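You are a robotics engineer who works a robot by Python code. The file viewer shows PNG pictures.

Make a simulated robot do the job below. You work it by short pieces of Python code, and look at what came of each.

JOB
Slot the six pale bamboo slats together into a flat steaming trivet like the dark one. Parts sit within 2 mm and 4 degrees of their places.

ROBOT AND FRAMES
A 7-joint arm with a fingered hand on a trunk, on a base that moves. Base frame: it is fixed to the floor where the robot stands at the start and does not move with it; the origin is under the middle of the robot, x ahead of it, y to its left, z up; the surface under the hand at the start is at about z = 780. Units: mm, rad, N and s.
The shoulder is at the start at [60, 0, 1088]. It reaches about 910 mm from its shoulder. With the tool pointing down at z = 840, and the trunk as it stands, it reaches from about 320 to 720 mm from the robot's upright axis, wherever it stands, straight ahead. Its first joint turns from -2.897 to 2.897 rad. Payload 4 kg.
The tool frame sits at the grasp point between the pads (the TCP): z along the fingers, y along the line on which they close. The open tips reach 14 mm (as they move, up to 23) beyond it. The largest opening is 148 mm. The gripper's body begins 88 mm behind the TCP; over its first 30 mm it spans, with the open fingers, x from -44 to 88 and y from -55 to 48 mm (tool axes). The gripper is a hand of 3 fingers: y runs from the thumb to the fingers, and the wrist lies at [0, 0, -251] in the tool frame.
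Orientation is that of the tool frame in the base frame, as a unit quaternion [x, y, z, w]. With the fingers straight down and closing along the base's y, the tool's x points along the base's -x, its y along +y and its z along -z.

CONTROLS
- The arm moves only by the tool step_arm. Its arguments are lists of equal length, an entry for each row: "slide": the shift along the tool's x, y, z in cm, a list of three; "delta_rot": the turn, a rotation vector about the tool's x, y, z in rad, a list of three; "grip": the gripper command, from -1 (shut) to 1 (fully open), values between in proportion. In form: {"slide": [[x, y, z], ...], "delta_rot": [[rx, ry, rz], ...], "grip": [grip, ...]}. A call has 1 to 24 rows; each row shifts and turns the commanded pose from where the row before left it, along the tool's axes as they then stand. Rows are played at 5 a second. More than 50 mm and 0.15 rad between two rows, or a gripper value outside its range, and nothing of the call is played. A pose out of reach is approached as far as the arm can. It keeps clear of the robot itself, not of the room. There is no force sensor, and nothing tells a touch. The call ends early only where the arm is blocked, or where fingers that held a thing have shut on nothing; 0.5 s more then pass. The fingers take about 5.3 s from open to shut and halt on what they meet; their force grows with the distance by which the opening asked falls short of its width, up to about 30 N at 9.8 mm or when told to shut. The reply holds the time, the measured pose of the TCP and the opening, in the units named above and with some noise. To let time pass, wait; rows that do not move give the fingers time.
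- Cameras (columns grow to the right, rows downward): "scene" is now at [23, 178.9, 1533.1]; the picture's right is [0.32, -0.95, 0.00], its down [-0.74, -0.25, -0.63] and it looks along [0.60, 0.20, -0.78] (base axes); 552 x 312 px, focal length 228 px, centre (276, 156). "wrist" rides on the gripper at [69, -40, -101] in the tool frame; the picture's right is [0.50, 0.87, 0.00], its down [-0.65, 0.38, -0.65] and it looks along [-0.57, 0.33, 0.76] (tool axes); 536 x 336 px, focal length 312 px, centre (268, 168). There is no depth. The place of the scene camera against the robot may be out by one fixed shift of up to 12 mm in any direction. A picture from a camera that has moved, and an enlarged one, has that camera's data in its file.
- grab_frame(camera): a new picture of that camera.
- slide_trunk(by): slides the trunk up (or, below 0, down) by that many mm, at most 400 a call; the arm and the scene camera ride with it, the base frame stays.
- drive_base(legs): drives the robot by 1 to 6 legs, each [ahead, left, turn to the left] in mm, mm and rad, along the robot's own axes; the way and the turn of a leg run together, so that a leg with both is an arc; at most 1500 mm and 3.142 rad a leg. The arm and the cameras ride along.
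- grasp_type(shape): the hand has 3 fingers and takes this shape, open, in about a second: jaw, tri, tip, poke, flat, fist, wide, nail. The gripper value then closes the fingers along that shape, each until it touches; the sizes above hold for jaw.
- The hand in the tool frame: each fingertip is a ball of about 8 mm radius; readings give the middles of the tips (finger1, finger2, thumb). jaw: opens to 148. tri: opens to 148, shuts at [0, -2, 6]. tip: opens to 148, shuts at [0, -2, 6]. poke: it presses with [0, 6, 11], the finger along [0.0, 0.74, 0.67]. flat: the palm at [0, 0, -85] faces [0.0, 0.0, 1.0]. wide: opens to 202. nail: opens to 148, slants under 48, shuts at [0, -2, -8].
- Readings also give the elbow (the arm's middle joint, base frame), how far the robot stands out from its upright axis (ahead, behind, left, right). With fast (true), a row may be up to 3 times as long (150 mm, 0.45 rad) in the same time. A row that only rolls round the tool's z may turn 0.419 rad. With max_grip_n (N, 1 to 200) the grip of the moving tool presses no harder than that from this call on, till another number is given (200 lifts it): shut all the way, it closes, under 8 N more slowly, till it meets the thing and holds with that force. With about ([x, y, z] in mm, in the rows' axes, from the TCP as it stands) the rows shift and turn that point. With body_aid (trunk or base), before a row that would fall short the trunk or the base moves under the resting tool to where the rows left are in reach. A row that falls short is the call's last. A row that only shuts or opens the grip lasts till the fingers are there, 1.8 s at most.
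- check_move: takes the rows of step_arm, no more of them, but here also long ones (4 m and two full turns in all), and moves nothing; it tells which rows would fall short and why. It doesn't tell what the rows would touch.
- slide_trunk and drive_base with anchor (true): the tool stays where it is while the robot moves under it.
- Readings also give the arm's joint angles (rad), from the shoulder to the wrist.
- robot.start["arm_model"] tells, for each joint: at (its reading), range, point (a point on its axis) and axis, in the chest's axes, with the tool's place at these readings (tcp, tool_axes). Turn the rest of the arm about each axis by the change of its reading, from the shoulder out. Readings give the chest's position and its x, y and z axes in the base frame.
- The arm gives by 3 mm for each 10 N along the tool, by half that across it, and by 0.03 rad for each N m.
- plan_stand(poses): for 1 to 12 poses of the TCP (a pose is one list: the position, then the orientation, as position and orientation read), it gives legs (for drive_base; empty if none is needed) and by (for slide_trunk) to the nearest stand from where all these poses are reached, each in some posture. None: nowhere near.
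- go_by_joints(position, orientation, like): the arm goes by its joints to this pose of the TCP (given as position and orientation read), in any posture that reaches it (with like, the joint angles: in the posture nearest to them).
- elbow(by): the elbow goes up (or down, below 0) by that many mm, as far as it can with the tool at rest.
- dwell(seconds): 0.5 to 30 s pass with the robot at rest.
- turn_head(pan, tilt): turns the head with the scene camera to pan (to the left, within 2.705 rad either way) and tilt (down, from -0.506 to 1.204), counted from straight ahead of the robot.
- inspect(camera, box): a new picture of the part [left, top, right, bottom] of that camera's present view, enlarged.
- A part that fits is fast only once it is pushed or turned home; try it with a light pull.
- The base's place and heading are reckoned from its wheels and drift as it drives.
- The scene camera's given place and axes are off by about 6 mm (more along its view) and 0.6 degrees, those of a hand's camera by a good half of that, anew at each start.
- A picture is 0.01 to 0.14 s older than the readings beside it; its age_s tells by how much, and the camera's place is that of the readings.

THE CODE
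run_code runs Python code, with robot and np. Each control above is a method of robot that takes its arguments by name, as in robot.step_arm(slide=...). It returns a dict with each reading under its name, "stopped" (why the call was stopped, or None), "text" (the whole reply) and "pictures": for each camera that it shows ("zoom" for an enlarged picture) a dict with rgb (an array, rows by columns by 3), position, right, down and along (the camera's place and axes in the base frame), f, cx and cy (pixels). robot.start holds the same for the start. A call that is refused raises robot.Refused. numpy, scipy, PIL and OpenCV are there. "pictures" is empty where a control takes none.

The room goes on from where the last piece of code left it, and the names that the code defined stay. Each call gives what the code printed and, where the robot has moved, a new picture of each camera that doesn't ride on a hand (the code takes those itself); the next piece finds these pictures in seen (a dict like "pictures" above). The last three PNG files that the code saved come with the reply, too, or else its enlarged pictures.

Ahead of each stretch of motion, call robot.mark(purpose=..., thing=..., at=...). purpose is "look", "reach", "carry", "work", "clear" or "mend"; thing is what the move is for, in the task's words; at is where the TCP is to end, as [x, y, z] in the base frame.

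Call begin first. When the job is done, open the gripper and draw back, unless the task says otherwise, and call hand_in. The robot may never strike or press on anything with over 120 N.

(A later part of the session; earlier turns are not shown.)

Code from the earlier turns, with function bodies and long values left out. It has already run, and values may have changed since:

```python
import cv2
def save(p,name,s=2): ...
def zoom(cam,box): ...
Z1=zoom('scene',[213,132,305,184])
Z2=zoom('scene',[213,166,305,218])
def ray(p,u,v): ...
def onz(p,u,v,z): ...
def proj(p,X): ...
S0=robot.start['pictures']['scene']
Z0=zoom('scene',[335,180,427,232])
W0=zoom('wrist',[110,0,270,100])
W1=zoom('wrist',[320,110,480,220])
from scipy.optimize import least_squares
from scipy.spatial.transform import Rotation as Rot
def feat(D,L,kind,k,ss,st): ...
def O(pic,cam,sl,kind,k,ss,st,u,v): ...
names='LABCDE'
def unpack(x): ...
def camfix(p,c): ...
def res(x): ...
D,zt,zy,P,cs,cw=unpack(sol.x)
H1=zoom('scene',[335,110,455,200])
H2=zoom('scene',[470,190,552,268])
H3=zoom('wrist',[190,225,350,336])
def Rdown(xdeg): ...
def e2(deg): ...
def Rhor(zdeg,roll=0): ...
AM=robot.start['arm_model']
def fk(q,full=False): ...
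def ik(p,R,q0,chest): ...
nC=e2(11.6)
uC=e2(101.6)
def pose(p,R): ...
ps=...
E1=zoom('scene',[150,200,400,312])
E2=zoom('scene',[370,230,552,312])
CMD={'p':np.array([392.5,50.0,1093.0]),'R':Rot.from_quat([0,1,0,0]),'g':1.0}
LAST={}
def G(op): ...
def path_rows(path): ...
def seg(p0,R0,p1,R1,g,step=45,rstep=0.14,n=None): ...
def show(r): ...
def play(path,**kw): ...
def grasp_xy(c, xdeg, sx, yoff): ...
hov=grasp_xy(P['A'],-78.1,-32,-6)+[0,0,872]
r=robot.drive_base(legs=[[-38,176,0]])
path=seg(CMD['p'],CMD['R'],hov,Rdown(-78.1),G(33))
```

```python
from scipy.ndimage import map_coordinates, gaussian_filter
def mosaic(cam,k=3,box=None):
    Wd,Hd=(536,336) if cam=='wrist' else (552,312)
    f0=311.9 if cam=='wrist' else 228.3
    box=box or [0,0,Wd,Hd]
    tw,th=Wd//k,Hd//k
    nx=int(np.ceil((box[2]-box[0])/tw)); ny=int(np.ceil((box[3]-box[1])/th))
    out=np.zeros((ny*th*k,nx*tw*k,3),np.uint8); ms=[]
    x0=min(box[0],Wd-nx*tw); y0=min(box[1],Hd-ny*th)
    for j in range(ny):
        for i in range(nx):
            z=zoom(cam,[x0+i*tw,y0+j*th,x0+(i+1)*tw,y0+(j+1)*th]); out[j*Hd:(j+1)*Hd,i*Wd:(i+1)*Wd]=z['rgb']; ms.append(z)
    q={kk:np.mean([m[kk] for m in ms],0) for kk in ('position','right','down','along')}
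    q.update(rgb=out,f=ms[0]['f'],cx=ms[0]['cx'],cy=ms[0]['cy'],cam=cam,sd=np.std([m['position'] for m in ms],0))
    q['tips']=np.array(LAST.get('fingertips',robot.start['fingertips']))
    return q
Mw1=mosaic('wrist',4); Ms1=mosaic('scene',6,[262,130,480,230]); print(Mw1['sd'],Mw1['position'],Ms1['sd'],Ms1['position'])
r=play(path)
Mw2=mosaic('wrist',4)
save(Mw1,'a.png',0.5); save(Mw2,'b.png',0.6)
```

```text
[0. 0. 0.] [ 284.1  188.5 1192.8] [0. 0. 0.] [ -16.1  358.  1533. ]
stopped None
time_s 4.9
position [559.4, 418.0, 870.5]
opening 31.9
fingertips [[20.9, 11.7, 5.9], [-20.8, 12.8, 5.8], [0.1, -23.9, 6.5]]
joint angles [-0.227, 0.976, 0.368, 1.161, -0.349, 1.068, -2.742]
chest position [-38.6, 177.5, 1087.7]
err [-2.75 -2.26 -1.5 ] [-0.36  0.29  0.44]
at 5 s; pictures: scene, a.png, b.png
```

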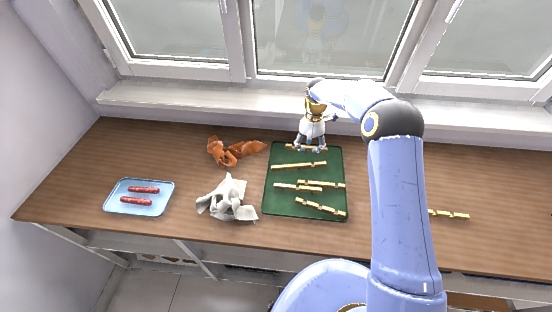

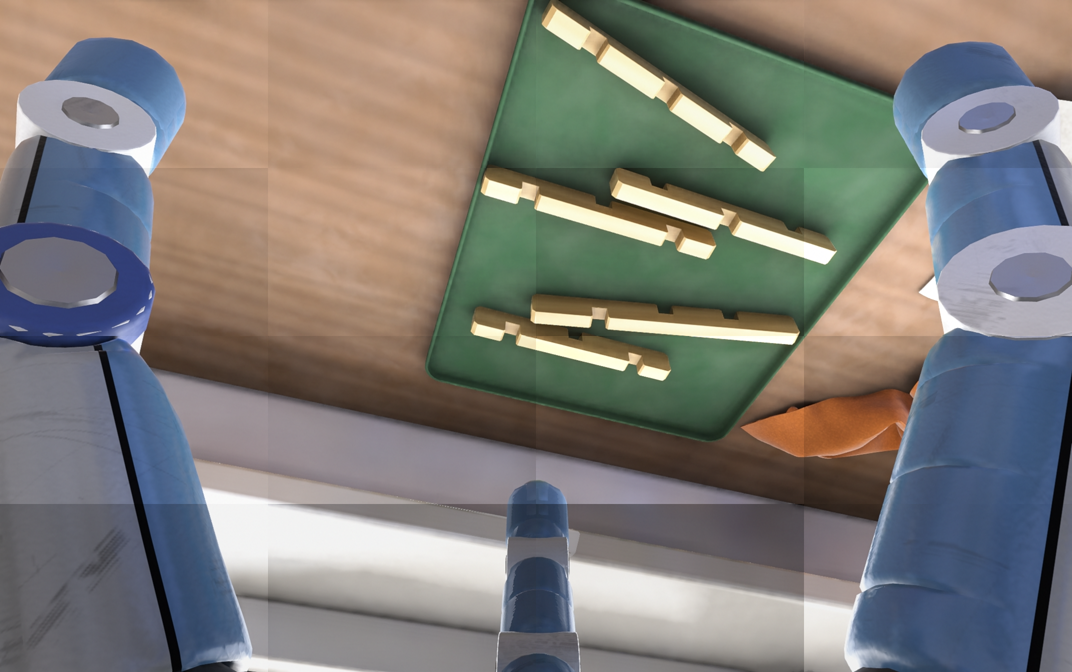

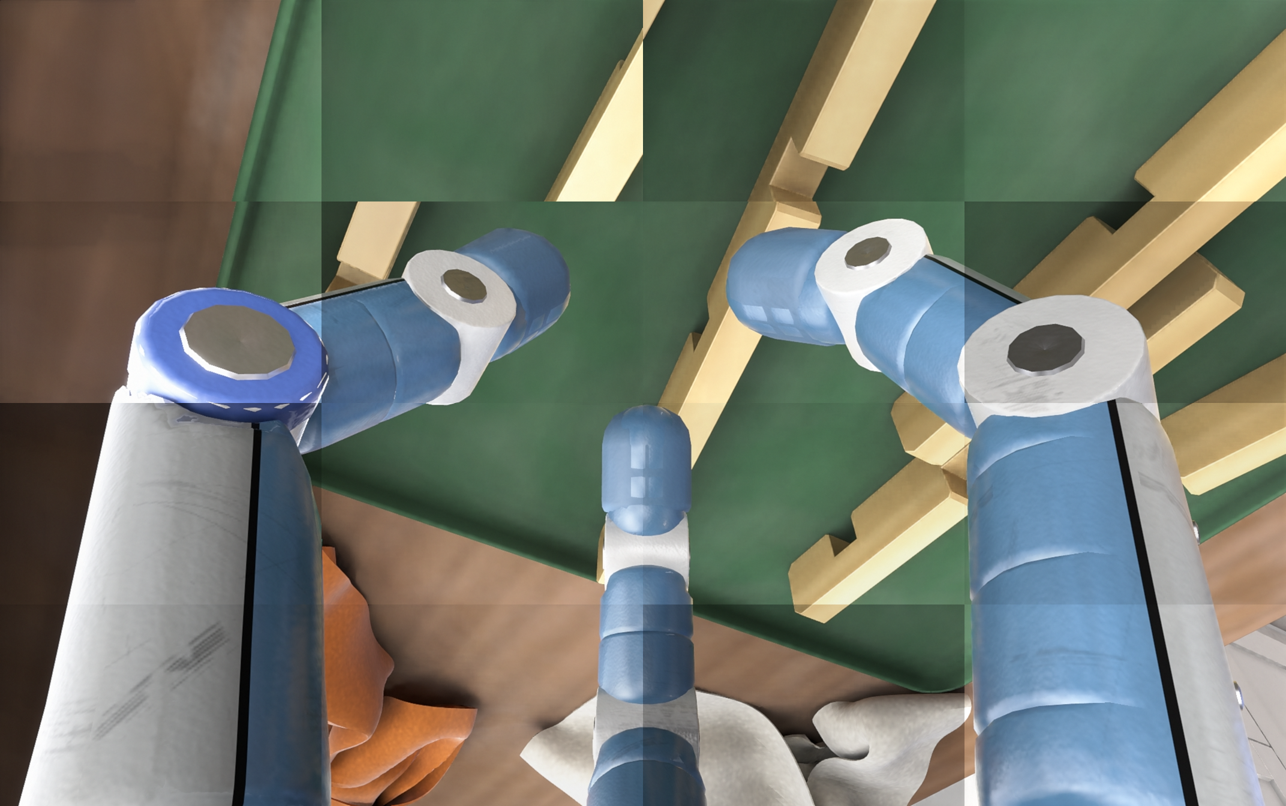

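```python
PAT={'L':'UUU','A':'UDU','C':'UDU','D':'DUD','B':'UDD','E':'UUU'}  # order s=-p,0,+p
DIM=dict(W=11.85,H=23.0,p=55.06,n=12.4,Ls=175.4,Ll=220.2,ce=2.8,cn=1.5,cz=1.5,fl=0.1)
def profile(nm,Dm):
    H,p,n,ce,cn,cz,fl=[Dm[k] for k in ('H','p','n','ce','cn','cz','fl')]; L=(Dm['Ll'] if nm in 'LB' else Dm['Ls'])/2; h=H/2
    pts=[(-L,-h+ce),(-L+ce,-h)]
    for k in (-1,0,1):
        if PAT[nm][k+1]=='D': c=k*p; pts+=[(c-n/2-cn,-h),(c-n/2,-h+cz),(c-n/2,fl),(c+n/2,fl),(c+n/2,-h+cz),(c+n/2+cn,-h)]
    pts+=[(L-ce,-h),(L,-h+ce),(L,h-ce),(L-ce,h)]
    for k in (1,0,-1):
        if PAT[nm][k+1]=='U': c=k*p; pts+=[(c+n/2+cn,h),(c+n/2,h-cz),(c+n/2,-fl),(c-n/2,-fl),(c-n/2,h-cz),(c-n/2-cn,h)]
    pts+=[(-L+ce,h),(-L,h-ce)]
    return np.array(pts)
def verts(nm,Dm):
    pr=profile(nm,Dm); N=len(pr)
    return np.vstack([np.c_[pr[:,0],np.full(N,t*Dm['W']/2),pr[:,1]] for t in (1,-1)])
def edges(nm):
    N=len(profile(nm,DIM)); return np.array([(i,(i+1)%N) for i in range(N)]+[(N+i,N+(i+1)%N) for i in range(N)]+[(i,N+i) for i in range(N)])
def inside(nm,X,m=0.08):
    H,p,n=DIM['H'],DIM['p'],DIM['n']; L=(DIM['Ll'] if nm in 'LB' else DIM['Ls'])/2
    s,t,h=X[...,0],X[...,1],X[...,2]
    ok=(abs(s)<L-m)&(abs(t)<DIM['W']/2-m)&(abs(h)<H/2-m)&(abs(s)+abs(h)<L+H/2-DIM['ce']-m)
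    for k in (-1,0,1):
        sg=1 if PAT[nm][k+1]=='U' else -1
        ok&=~((sg*h>-DIM['fl']-m)&(abs(s-k*p)<n/2+m+np.clip(sg*h-(H/2-DIM['cz']),0,9)*DIM['cn']/DIM['cz']))
    return ok
def T(pose,X): return pose[1].apply(X)+pose[0]
def okmask(pic):
    if 'ok' in pic: return pic['ok']
    im=pic['rgb'].astype(np.float32); pic['sm']=cv2.GaussianBlur(im,(0,0),1.0); sm=pic['sm']
    bad=((sm[...,2]>sm[...,0]+12)&(sm[...,2]>sm[...,1]+4)).astype(np.uint8)
    bad=cv2.dilate(bad,np.ones((9,9),np.uint8))
    Wd,Hd=(536,336) if pic['cam']=='wrist' else (552,312)
    for x in range(0,bad.shape[1]+1,Wd): bad[:,max(0,x-5):x+5]=1
    for y in range(0,bad.shape[0]+1,Hd): bad[max(0,y-5):y+5]=1
    if 'fm' in pic: bad|=pic['fm']
    pic['ok']=bad==0; return pic['ok']
def samples(pic,nm,poses,sp=1.5,minlen=4):
    V=verts(nm,DIM); E=edges(nm); ii=[];jj=[];ff=[]
    for i,j in E:
        l=np.linalg.norm(V[i]-V[j])
        if l<minlen: continue
        k=max(2,int(l/(sp if l>14 else sp/2))); mg=min(0.2,1.2/l)
        ff+=list(np.linspace(mg,1-mg,k)); ii+=[i]*k; jj+=[j]*k
    ii,jj,ff=np.array(ii),np.array(jj),np.array(ff)[:,None]
    X=T(poses[nm],V[ii]*(1-ff)+V[jj]*ff)
    d=pic['position']-X; d/=np.linalg.norm(d,axis=1)[:,None]
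    ts=np.r_[np.arange(0.3,3,0.3),np.arange(3,70,1.0)]
    Q=(X[:,None]+d[:,None]*ts[None,:,None]).reshape(-1,3); vis=((X-pic['position'])@pic['along'])>20
    for o,po in poses.items():
        vis&=~inside(o,po[1].inv().apply(Q-po[0])).reshape(len(X),-1).any(1)
    return ii[vis],jj[vis],ff[vis],X[vis]
def match(pic0,pic,nm,poses,rad,thr=3.0):
    ok=okmask(pic0); ii,jj,ff,X=samples(pic,nm,poses); V=verts(nm,DIM)
    if len(X)==0: return None
    uv=proj(pic,X); dv=poses[nm][1].apply(V[jj]-V[ii]); dv/=np.linalg.norm(dv,axis=1)[:,None]
    tg=proj(pic,X+dv*0.1)-uv; tg/=np.linalg.norm(tg,axis=1)[:,None]; nr=np.c_[-tg[:,1],tg[:,0]]
    Hh,Ww=ok.shape; g=(uv[:,0]>4)&(uv[:,0]<Ww-4)&(uv[:,1]>4)&(uv[:,1]<Hh-4)
    ii,jj,ff,uv,nr,tg=ii[g],jj[g],ff[g],uv[g],nr[g],tg[g]
    if len(uv)==0: return None
    o=np.arange(-rad-1,rad+1.01,0.5); prof=0
    for a in (-2,0,2):
        Q=uv[:,None]+nr[:,None]*o[None,:,None]+tg[:,None]*a-0.5
        prof=prof+np.stack([map_coordinates(pic0['sm'][...,c],[Q[...,1],Q[...,0]],order=1,mode='nearest') for c in range(3)],-1)/3
    gr=np.linalg.norm(prof[:,2:]-prof[:,:-2],axis=2); oo=o[1:-1]
    pk=np.zeros_like(gr); pk[:,1:-1]=gr[:,1:-1]*((gr[:,1:-1]>=gr[:,2:])&(gr[:,1:-1]>=gr[:,:-2]))
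    k=np.argmax(np.sqrt(pk)*np.exp(-0.5*(oo/(0.8*rad))**2)*(pk>thr),1); a=np.arange(len(k)); k=np.clip(k,1,len(oo)-2)
    den=gr[a,k-1]-2*gr[a,k]+gr[a,k+1]; off=oo[k]+0.25*(gr[a,k-1]-gr[a,k+1])/np.where(abs(den)>1e-6,den,1)
    m=uv+nr*off[:,None]; mi=np.clip(m.astype(int),0,[Ww-1,Hh-1]); ui=uv.astype(int)
    g=(pk[a,k]>thr)&ok[mi[:,1],mi[:,0]]&ok[ui[:,1],ui[:,0]]
    return (ii[g],jj[g],ff[g],m[g],nr[g]) if g.any() else None
def eres(pic,nm,pose,mt,Dm=None):
    ii,jj,ff,m,nr=mt; V=verts(nm,Dm or DIM)
    return ((proj(pic,T(pose,V[ii]*(1-ff)+V[jj]*ff))-m)*nr).sum(1)
def camloc(p,c):
    # correction in the camera's own axes
    B=np.stack([p['right'],p['down'],p['along']],1); B=Rot.from_matrix(B).as_matrix(); q={k:p[k] for k in ('f','cx','cy')}
    q['position']=p['position']+B@c[:3]; B=B@Rot.from_rotvec(c[3:6]).as_matrix()
    q['right'],q['down'],q['along']=B.T; return q
def overlay(pic0,pic,poses,name,s=0.6,crop=None):
    im=pic0['rgb'].copy()
    for nm in poses:
        X=samples(pic,nm,poses,0.8,0.5)[3]
        for u,v in proj(pic,X):
            if -9<u<9000 and -9<v<9000: cv2.circle(im,(int((u-0.5)*16),int((v-0.5)*16)),int(16*max(0.6,0.8/s)),(255,0,0),-1,cv2.LINE_AA,4)
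    if crop: im=im[crop[1]:crop[3],crop[0]:crop[2]]
    save(im,name,s)
def flat(x,y,z,a): return (np.array([x,y,z],float),Rot.from_euler('z',a))
POS={s:flat(P[s][0],P[s][1],(zt if s=='L' else zy)+11.5,P[s][2]) for s in names}
Bw=np.stack([W0['right'],W0['down'],W0['along']],1); CW=np.r_[Bw.T@cw[:3],Bw.T@cw[3:]]
Bs=np.stack([Z0['right'],Z0['down'],Z0['along']],1); CS=np.r_[Bs.T@cs[:3],Bs.T@cs[3:]]
overlay(Mw1,camloc(Mw1,CW),POS,'a.png',1,[800,0,1900,900]); overlay(Mw2,camloc(Mw2,CW),POS,'b.png'); overlay(Ms1,camloc(Ms1,CS),POS,'c.png',1)
```

```text
at 5 s; pictures: a.png, b.png, c.png
```

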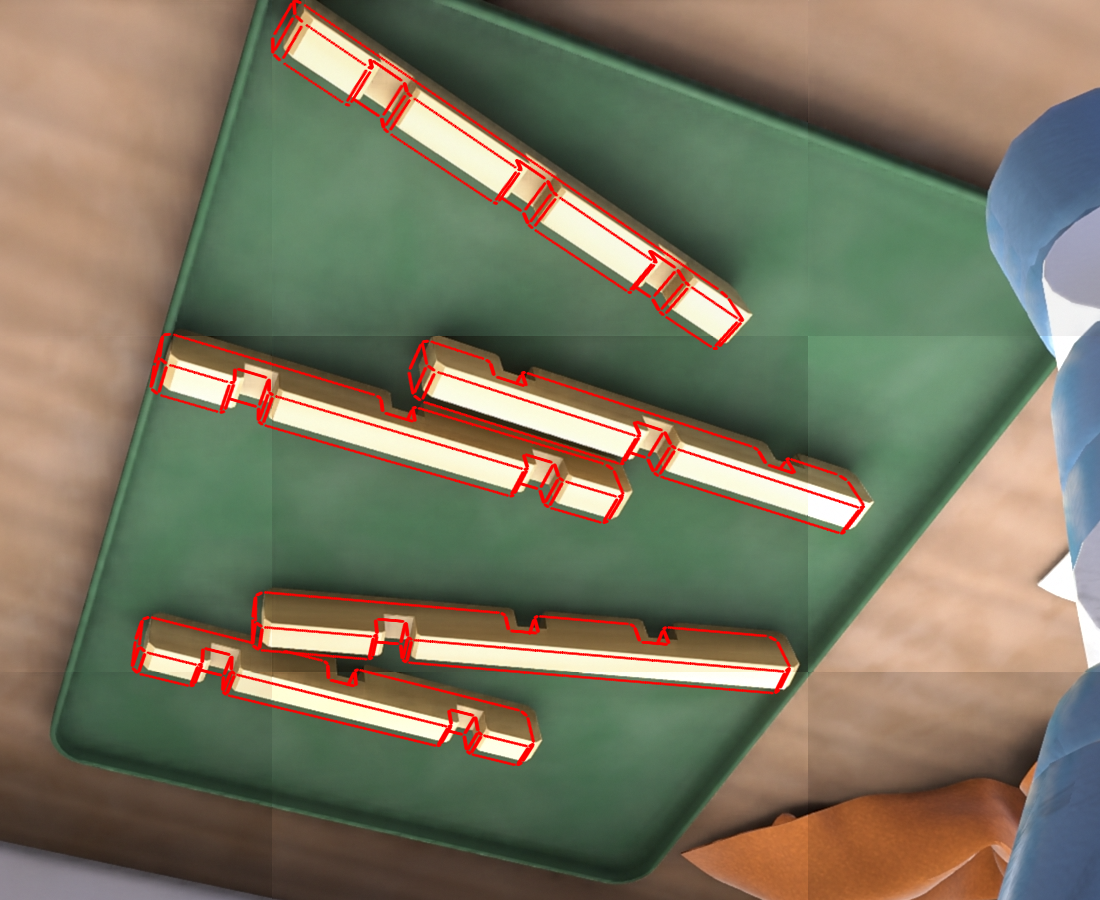

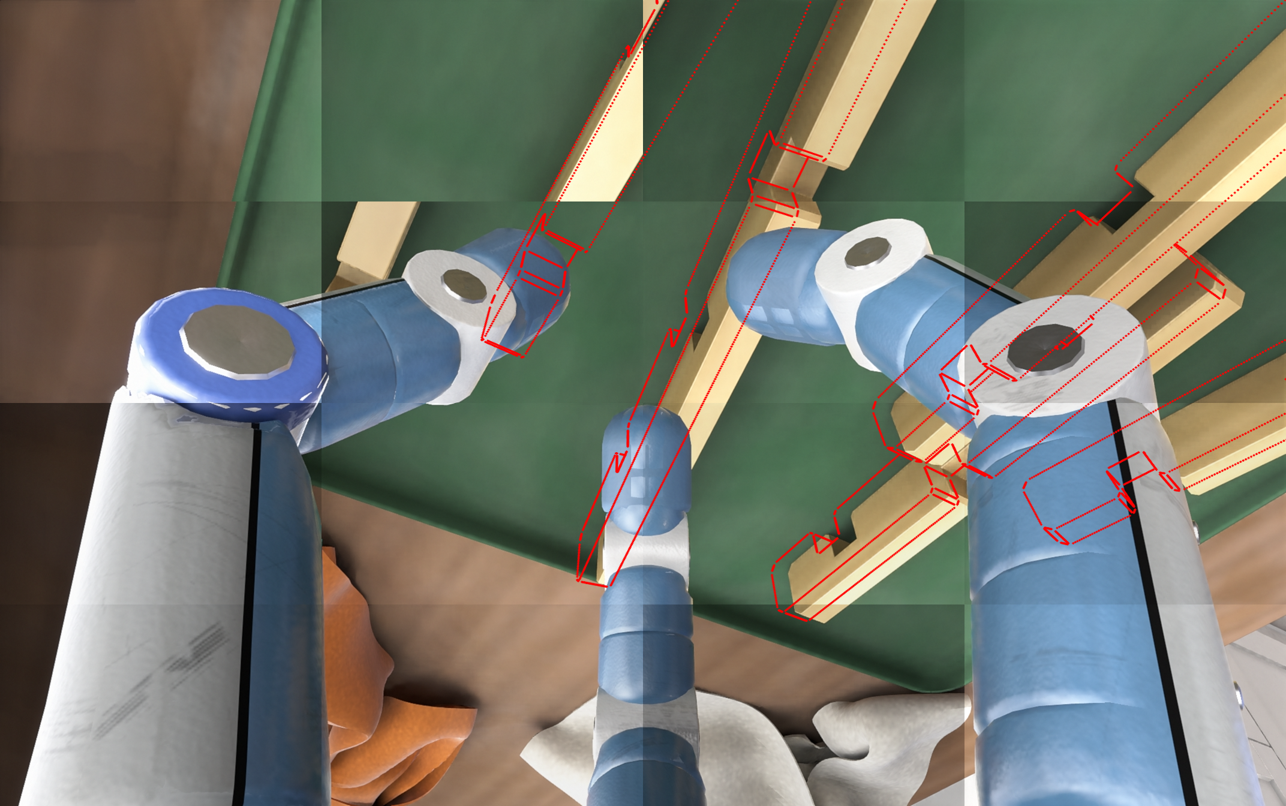

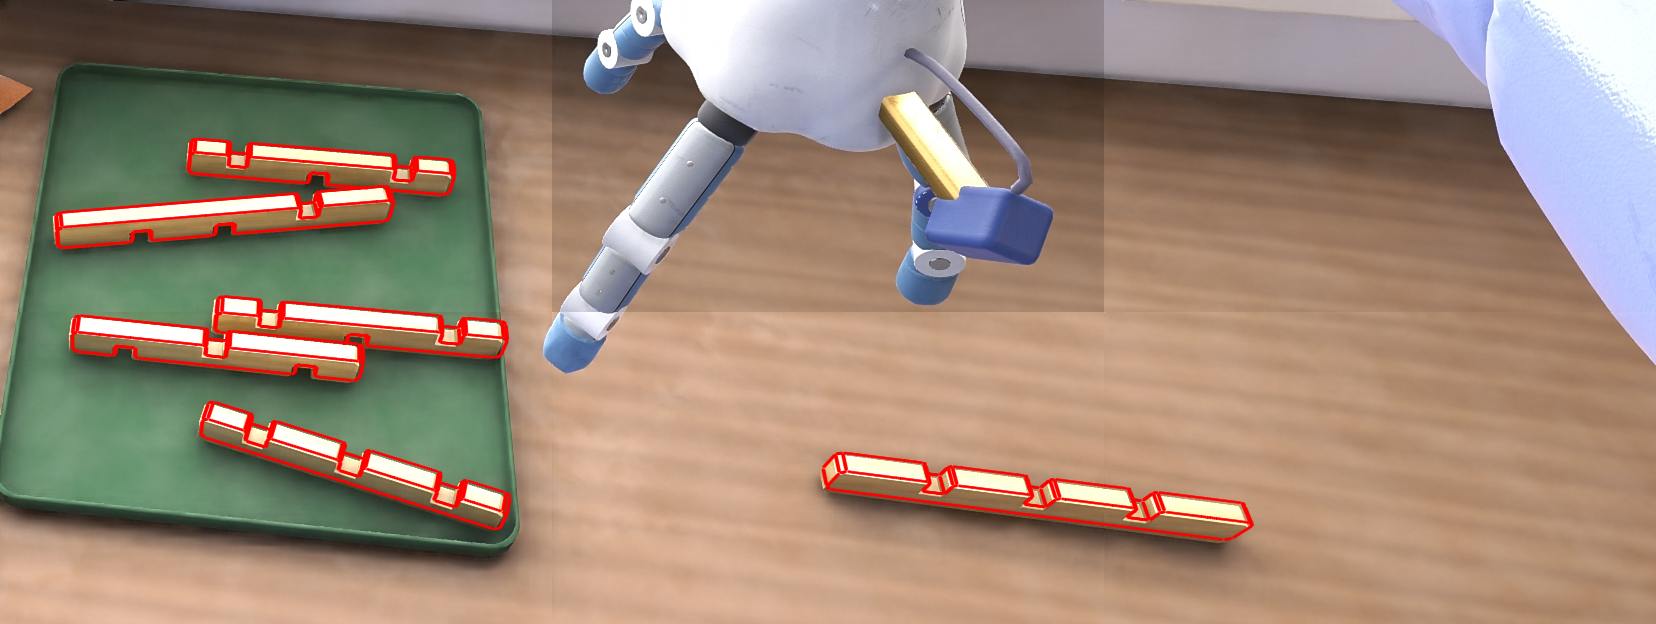

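```python
CAMT=dict(position=np.array([69,-40,-101.]),right=np.array([0.5,0.866,0]),down=np.array([-0.654,0.378,-0.655]),along=np.array([-0.567,0.327,0.756]))
def fingermask(pic):
    c=dict(CAMT,f=pic['f'],cx=pic['cx'],cy=pic['cy']); m=np.zeros(pic['rgb'].shape[:2],np.uint8)
    sph=np.random.RandomState(0).randn(300,3); sph/=np.linalg.norm(sph,axis=1)[:,None]
    for t in pic['tips']:
        rho=np.hypot(t[0],t[1]); e=np.array([t[0],t[1],0])/rho; a=(rho-24)/58
        ch=[(t,9.5),(e*(31+a*50)+[0,0,-9],12.5),(e*(49+a*25)+[0,0,-36-3*a],15.5),(e*33+[0,0,-90],12)]
        for (p0,r0),(p1,r1) in zip(ch[:-1],ch[1:]):
            uv=proj(c,np.vstack([p0+sph*r0,p1+sph*r1])); cv2.fillConvexPoly(m,cv2.convexHull(uv.astype(np.int32)),1)
    pic['fm']=m; pic.pop('ok',None)
for m in (Mw1,Mw2): fingermask(m)
for z_ in (Z0,Z1,Z2): z_['cam']='scene'
for z_ in (W0,W1): z_['cam']='wrist'; z_['tips']=Mw1['tips']; fingermask(z_)
def fitcam(pic,poses,c0,rads=(40,25,15,8,4,3),use=None,sp=(5,0.01)):
    c=np.array(c0,float)
    for rad in rads:
        for it in range(2):
            q=camloc(pic,c); M={n:match(pic,q,n,poses,rad) for n in (use or poses)}; M={n:m for n,m in M.items() if m}
            f=lambda c:np.r_[np.concatenate([eres(camloc(pic,c),n,poses[n],m) for n,m in M.items()])/(rad/3),(c[:3]-c0[:3])/sp[0],(c[3:]-c0[3:])/sp[1]]
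            s=least_squares(f,c,loss='cauchy',x_scale=[1,1,1,.004,.004,.004]); c=s.x
    print('fitcam',c[:3],np.degrees(c[3:]),'med',np.median(abs(s.fun))*rad/3,len(s.fun)); return c
PICS=[Z0,Z1,Z2,Ms1,W0,W1,Mw1,Mw2]
for p_ in (Z0,Z1,Z2,Ms1): p_['c']=fitcam(p_,POS,CS,(4,3))
for p_ in (W0,W1): p_['c']=fitcam(p_,POS,CW,(4,3))
Mw1['c']=fitcam(Mw1,POS,CW+[-2.5,1.5,0,0,0,0],(8,4,3)); Mw2['c']=fitcam(Mw2,POS,CW+[-5,-1.5,0,0,0,0],(15,8,4,3))
overlay(Mw2,camloc(Mw2,Mw2['c']),POS,'b.png')
save((Mw2['rgb']*(0.4+0.6*okmask(Mw2))[...,None]).astype(np.uint8),'a.png',0.4)
```

```text
fitcam [-10.69  16.91  12.2 ] [0.14 0.66 0.18] med 0.16254760137274882 862
fitcam [-0.47 10.62  4.63] [-0.16 -0.12  0.35] med 0.26267875666453033 2334
fitcam [-4.84  8.68  4.1 ] [-0.28  0.17  0.29] med 0.2904869913286551 2161
fitcam [ 2.65 10.46  5.18] [-0.11 -0.18  0.36] med 0.29731677835947523 4226
fitcam [ 4.1  -0.48 -1.12] [-0.13 -0.21 -0.05] med 0.2218964216669905 512
fitcam [ 1.86  2.58 -1.56] [0.19 0.16 0.1 ] med 0.280210431938634 2057
fitcam [-1.02  3.46 -2.01] [0.1  0.04 0.15] med 0.3916607600677438 3304
fitcam [-3.76  0.93 -4.54] [ 0.13 -0.33  0.12] med 0.8387905675326045 740
at 5 s; pictures: b.png, a.png
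```

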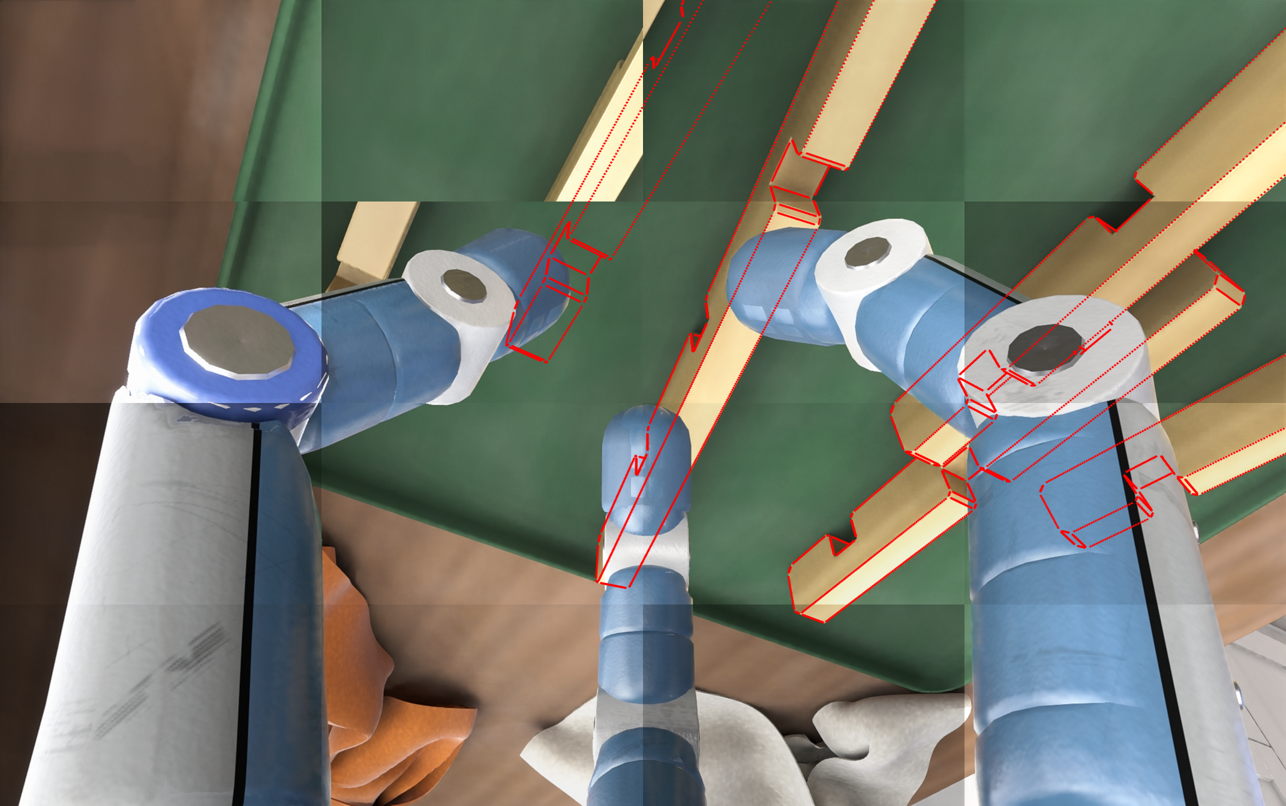

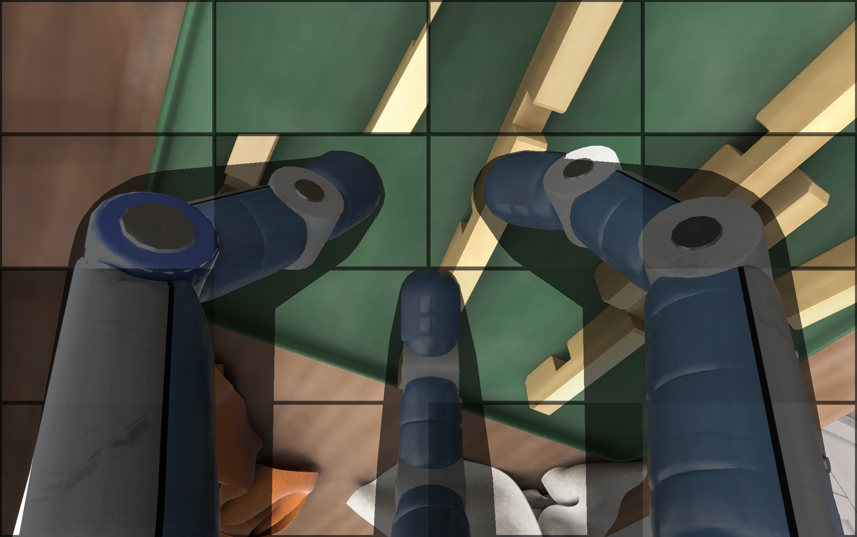

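```python
r=robot.grab_frame(camera='wrist'); print(r['text']); w=r['pictures']['wrist']; save(w,'a.png',2.4)
save(zoom('scene',[270,125,362,177]),'b.png')
save(Mw2['rgb'][0:672,400:1500],'c.png',1)
```

```text
taken
at 5 s; pictures: a.png, b.png, c.png
```

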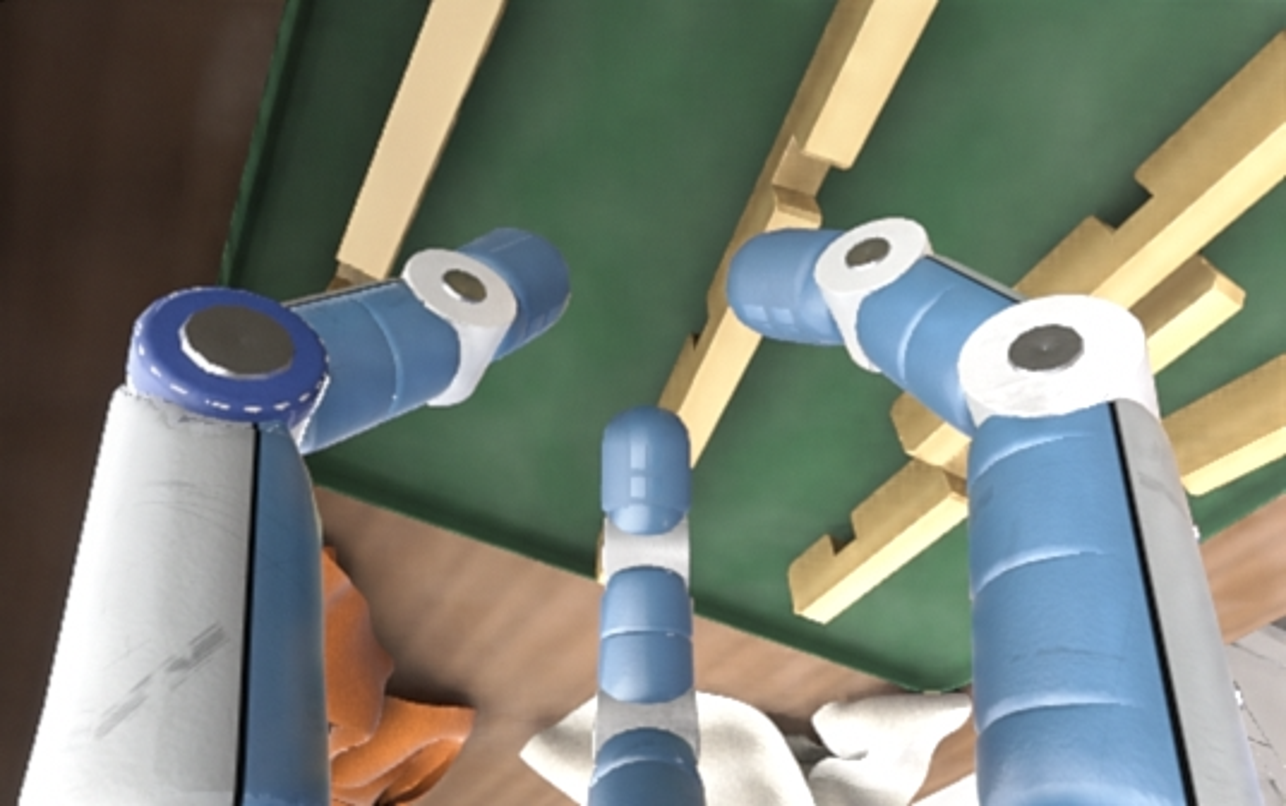

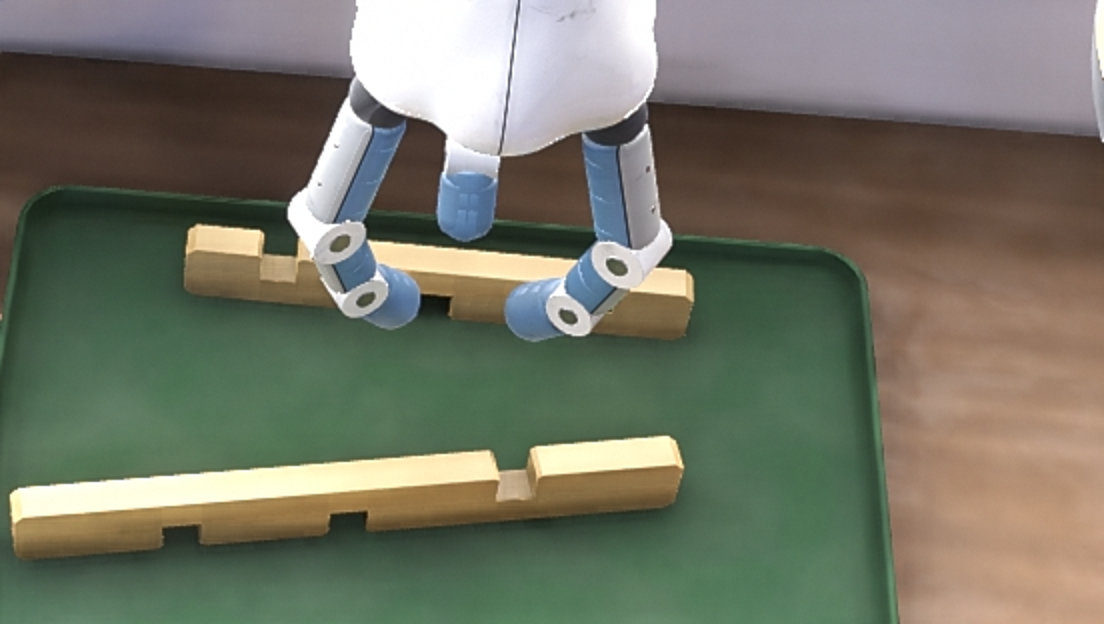

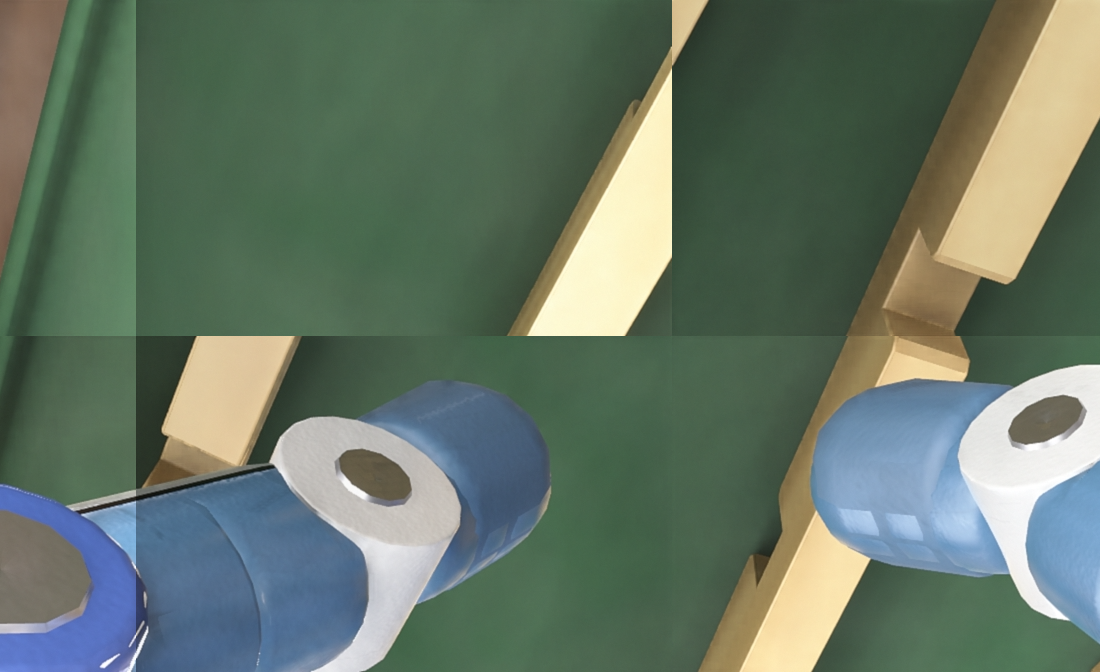

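```python
def wm(k=4):
    m=mosaic('wrist',k); fingermask(m); m['rd']={kk:LAST[kk] for kk in ('position','orientation','joint angles','chest position','chest axes')}; m['cmd']=dict(CMD); return m
Mw3=wm(); Mw3['c']=Mw2['c'].copy(); Ms2=mosaic('scene',6,[262,130,354,230]); 
def fitslat(pcs,nm,poses,rads=(30,15,8,4,3),dof=(0,1,5),prior=(10,10,10,.1,.1,.1),verbose=True):
    poses=dict(poses); p0=poses[nm]; dof=list(dof); x=np.zeros(len(dof)); pr=np.array(prior)[dof]
    def mk(x):
        d=np.zeros(6); d[dof]=x; return (p0[0]+p0[1].apply(d[:3]),p0[1]*Rot.from_rotvec(d[3:]))
    for rad in rads:
        for it in range(2):
            poses[nm]=mk(x); M=[(q,match(p,q,nm,poses,rad if p['cam']=='wrist' else max(3,rad/4))) for p,q in pcs]; M=[m for m in M if m[1]]
            f=lambda x:np.r_[np.concatenate([eres(q,nm,mk(x),m)*np.where(abs(m[0]-m[1])==len(profile(nm,DIM)),1.5,1) for q,m in M])/(rad/3),x/pr]
            s=least_squares(f,x,loss='cauchy',x_scale=pr); x=s.x
    po=mk(x)
    if verbose: print(nm,po[0],po[1].as_euler('ZYX',degrees=True),'med %.2f'%(np.median(abs(s.fun))*rad/3),len(s.fun))
    return po
q=camloc(Mw3,Mw3['c']); zt_=POS['A'][0][2]+11.5
a=(onz(q,337/.6,258/.6,zt_)+onz(q,389/.6,275/.6,zt_))/2; b=onz(q,431/.6,0,zt_)-onz(q,337/.6,258/.6,zt_); b/=np.linalg.norm(b)
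POS0=dict(POS); c_=a+b*47.4; POS['A']=flat(c_[0],c_[1],zt_-11.5,np.arctan2(-b[1],-b[0]))
POS['A']=fitslat([(Mw3,q)],'A',POS,(10,5,3)); print(POS0['A'][0])
Ms2['c']=fitcam(Ms2,POS,Ms1['c'],(6,4,3))
for p_ in (Z0,Z1,Z2,Ms1,W0,W1,Mw1): p_['A']='A0'
# groups: pictures sharing one reading
GR=[([Z0,Z1,Z2],'s',0),([W0,W1],'w',0),([Ms1],'s',1),([Mw1],'w',1),([Ms2],'s',1),([Mw3],'w',1)]
DK=['W','H','p','n','Ls','Ll','ce','cn','cz','fl']; SL=['L','A','B','C','D','E','A0']
def yaw(po): return po[1].as_euler('ZYX')[0]
x=np.r_[[DIM[k] for k in DK],zt,zy,np.concatenate([np.r_[po[0][:2],yaw(po)] for po in [POS[s] for s in SL[:6]]+[POS0['A']]]),CS,CW,np.zeros(3),np.concatenate([g[0][-1]['c'] for g in GR])]
def up(x):
    Dm=dict(zip(DK,x[:10])); po={s:flat(x[12+3*i],x[13+3*i],(x[10] if s=='L' else x[11])+Dm['H']/2,x[14+3*i]) for i,s in enumerate(SL)}
    return Dm,po,x[33:39],x[39:45],x[45:48],x[48:].reshape(-1,6)
def pp(pic,po): d={s:po[s] for s in SL[:6]}; d['A']=po[pic.get('A','A')]; return d
for rad in (5,3,3):
    Dm,po,_,_,_,cc=up(x); DIM.update(Dm); M=[]
    for gi,g in enumerate(GR):
        for pic in g[0]:
            d=pp(pic,po)
            for n in d:
                m=match(pic,camloc(pic,cc[gi]),n,d,rad)
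                if m: M.append((gi,pic,n,m))
    def f(x):
        Dm,po,cs_,cw_,dr,cc=up(x); r=[]
        for gi,pic,n,m in M:
            e=eres(camloc(pic,cc[gi]),n,pp(pic,po)[n],m,Dm); r.append(np.sign(e)*np.sqrt(np.log1p((e/0.7)**2))*0.5)
        for gi,g in enumerate(GR):
            pic=g[0][0]; B=np.stack([pic['right'],pic['down'],pic['along']],1); e=cc[gi]-(cs_ if g[1]=='s' else cw_)
            if g[2]==0: e=e-np.r_[B.T@(np.r_[dr[:2],0]+np.cross([0,0,dr[2]],pic['position'])),B.T@[0,0,dr[2]]]
            r.append(np.r_[B@e[:3]/[0.8,0.8,0.5],e[3:]/0.002])
        r.append(np.r_[cs_[:3]/7,cs_[3:]/0.008,cw_[:3]/2.5,cw_[3:]/0.005,dr/[3,3,.005]])
        return np.concatenate(r)
    s=least_squares(f,x,x_scale='jac',max_nfev=12); x=s.x
Dm,po,CS,CW,dr,cc=up(x); DIM.update(Dm); POS={s_:po[s_] for s_ in SL[:6]}; ZT,ZY=x[10],x[11]
print({k:round(float(v),2) for k,v in Dm.items()},ZT,ZY); print('CS',CS[:3],np.degrees(CS[3:]),'CW',CW[:3],np.degrees(CW[3:]),dr)
for c_ in cc: print(c_[:3],np.degrees(c_[3:]))
for s_ in po: print(s_,po[s_][0],np.degrees(yaw(po[s_])))
Mw3['c']=cc[-1]; overlay(Mw3,camloc(Mw3,cc[-1]),POS,'b.png',1,[400,0,1700,700])
```

```text
A [612.37 439.22 797.67] [100.83   0.     0.  ] med 0.55 156
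[574.62 390.18 797.67]
fitcam [-1.69  4.55  4.64] [-0.5   0.03  0.29] med 0.3360156741334421 2986
{'W': 12.02, 'H': 23.36, 'p': 54.86, 'n': 12.53, 'Ls': 174.79, 'Ll': 219.74, 'ce': 2.99, 'cn': -0.1, 'cz': 1.38, 'fl': 0.24} 777.9614434753435 783.0299152293838
CS [ 1.01 12.53  6.32] [-0.3   0.02  0.13] CW [-0.9   0.24 -2.  ] [ 0.29 -0.01 -0.08] [-1.9   3.09 -0.  ]
[-2.72 13.03  6.03] [-0.3   0.11  0.17]
[ 2.57  0.23 -2.6 ] [ 0.37  0.   -0.07]
[ 1.29 13.32  6.11] [-0.26  0.01  0.13]
[-0.9   0.15 -1.68] [ 0.25 -0.03 -0.03]
[ 0.99 11.88  6.36] [-0.35 -0.02  0.14]
[-1.03  0.16 -2.  ] [ 0.3  -0.04 -0.11]
L [468.07 -48.22 789.64] 99.9928674700764
A [610.31 432.52 794.71] 101.19798999743851
B [510.9  438.03 794.71] 114.04880385320824
C [455.22 338.28 794.71] 102.05767548051723
D [413.26 417.61 794.71] 101.32347856181188
E [362.79 324.03 794.71] 88.65339766601316
A0 [571.69 387.6  794.71] 102.07433489228926
at 5 s; pictures: b.png
```

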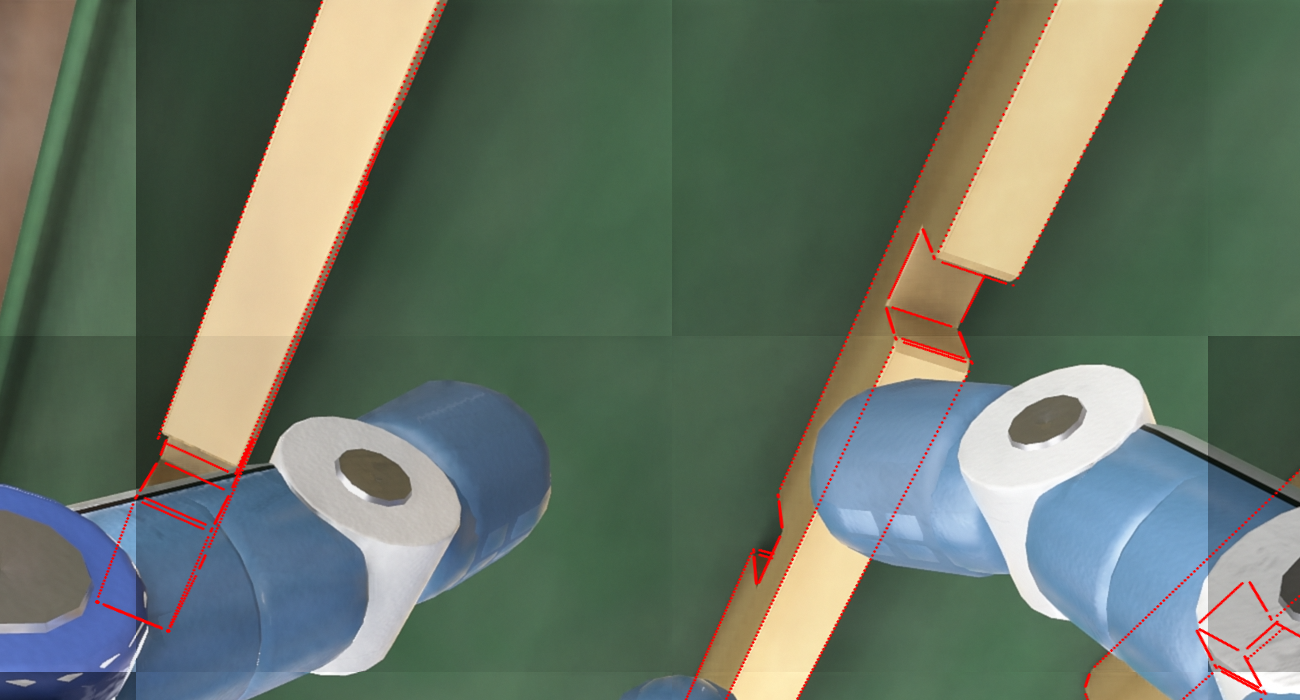

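```python
DIM.update(cn=2.0,cz=2.0)
def line_nz(pairs):
    A=[];b=[]
    for q,u,v in pairs:
        d=ray(q,u,v); o=np.array([q['position']@nC,q['position'][2]]); nn=np.array([-d[2],d@nC]); A.append(nn); b.append(nn@o)
    return np.linalg.solve(A,b)
qs=camloc(H1,cc[0]); qw=camloc(H3,cc[1])
print('sill top',line_nz([(qs,300/2.5,70/2.5),(qw,300/2,258/2)]),'sill bottom',line_nz([(qs,300/2.5,108/2.5),(qw,300/2,178/2)]),'wall',line_nz([(qs,300/2.5,224/2.5),(qw,800/2,53/2)]))
q=camloc(Mw3,Mw3['c'])
print('rim',onz(q,400+100,0,ZY)@nC,onz(q,400+20,330,ZY)@nC,'A',POS['A'][0]@nC)
overlay(Mw3,q,{'B':POS['B']},'b.png',4,[1230,190,1480,400])
ya=np.degrees(yaw(POS['A']))
tg=grasp_xy(POS['A'][0],ya-180,-32,-5.3)+[0,0,ZY+DIM['H']]
err=np.array(LAST['position'])-CMD['p']; print(tg,err)
path=seg(CMD['p'],CMD['R'],tg-err+[0,0,24],Rdown(ya-180),G(36),step=25); path+=seg(path[-1][0],path[-1][1],tg-err,Rdown(ya-180),G(36))
print(robot.check_move(**path_rows(path))['text'])
print(ik(tg,Rdown(ya-180),np.array(LAST['joint angles']),np.array(LAST['chest position'])))
a,b=fk(LAST['joint angles']); print(np.array(LAST['chest axes']).T@a+LAST['chest position'],LAST['position'],LAST['chest axes'])
```

```text
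sill top [750.76 923.22] sill bottom [757.3  895.11] wall [808.76 769.66]
rim 719.4574428606338 718.5064871454978 A 684.8139150053637
[598.9  462.88 806.39] [-2.75 -2.26 -1.5 ]
every row is in reach
fingertips at the last pose, as now bent (base frame): [[593.0, 442.0, 802.0], [585.0, 483.0, 802.0], [624.0, 470.0, 802.0]]
(array([-0.34,  1.29,  0.35,  0.7 , -0.36,  1.19, -2.75]), np.float64(0.011542177741268164))
[560.07 418.02 870.63] [559.4, 418.0, 870.5] [[1.0, -0.0011, 0.0], [0.0011, 1.0, -0.0001], [0.0, 0.0001, 1.0]]
at 5 s; pictures: scene, b.png
```

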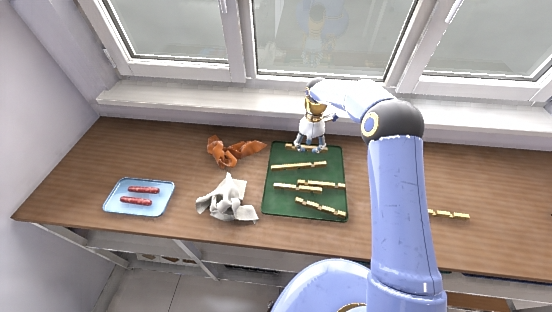

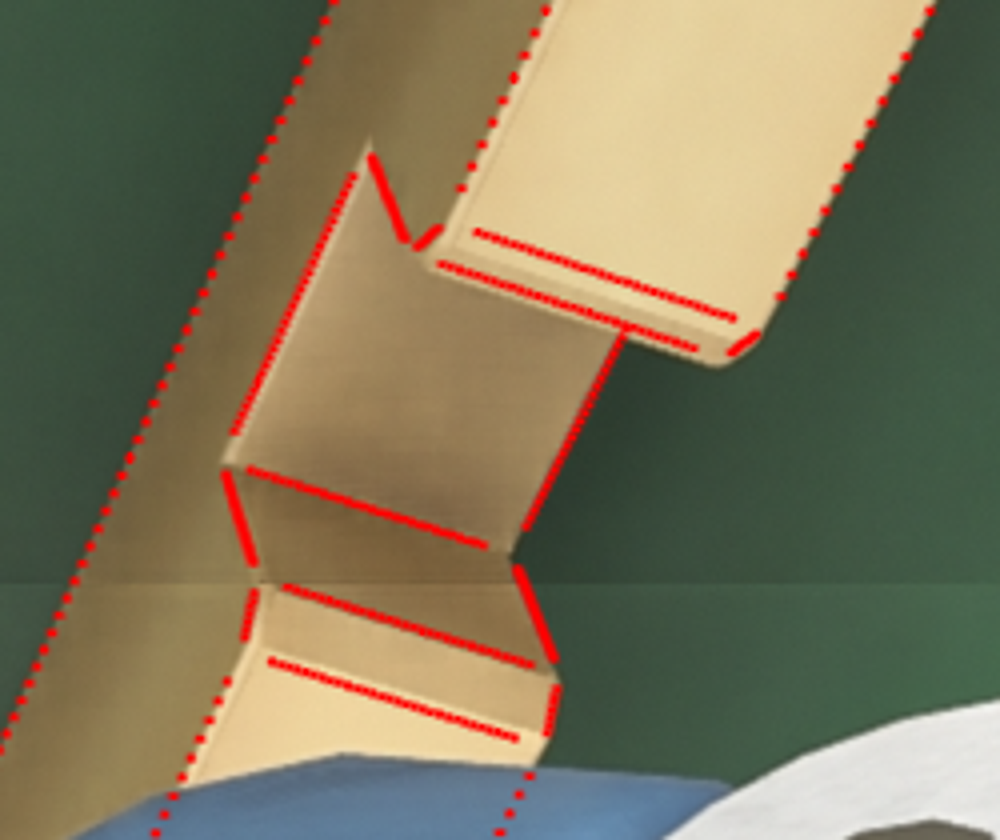

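```python
Ms3=mosaic('scene',4,[230,70,368,148]); save(Ms3,'a.png',2)
Ms4=zoom('scene',[430,100,552,169]); save(Ms4,'b.png',2)
save(Mw1['rgb'][720:1344,280:1880],'c.png',1)
```

```text
at 5 s; pictures: a.png, b.png, c.png
```

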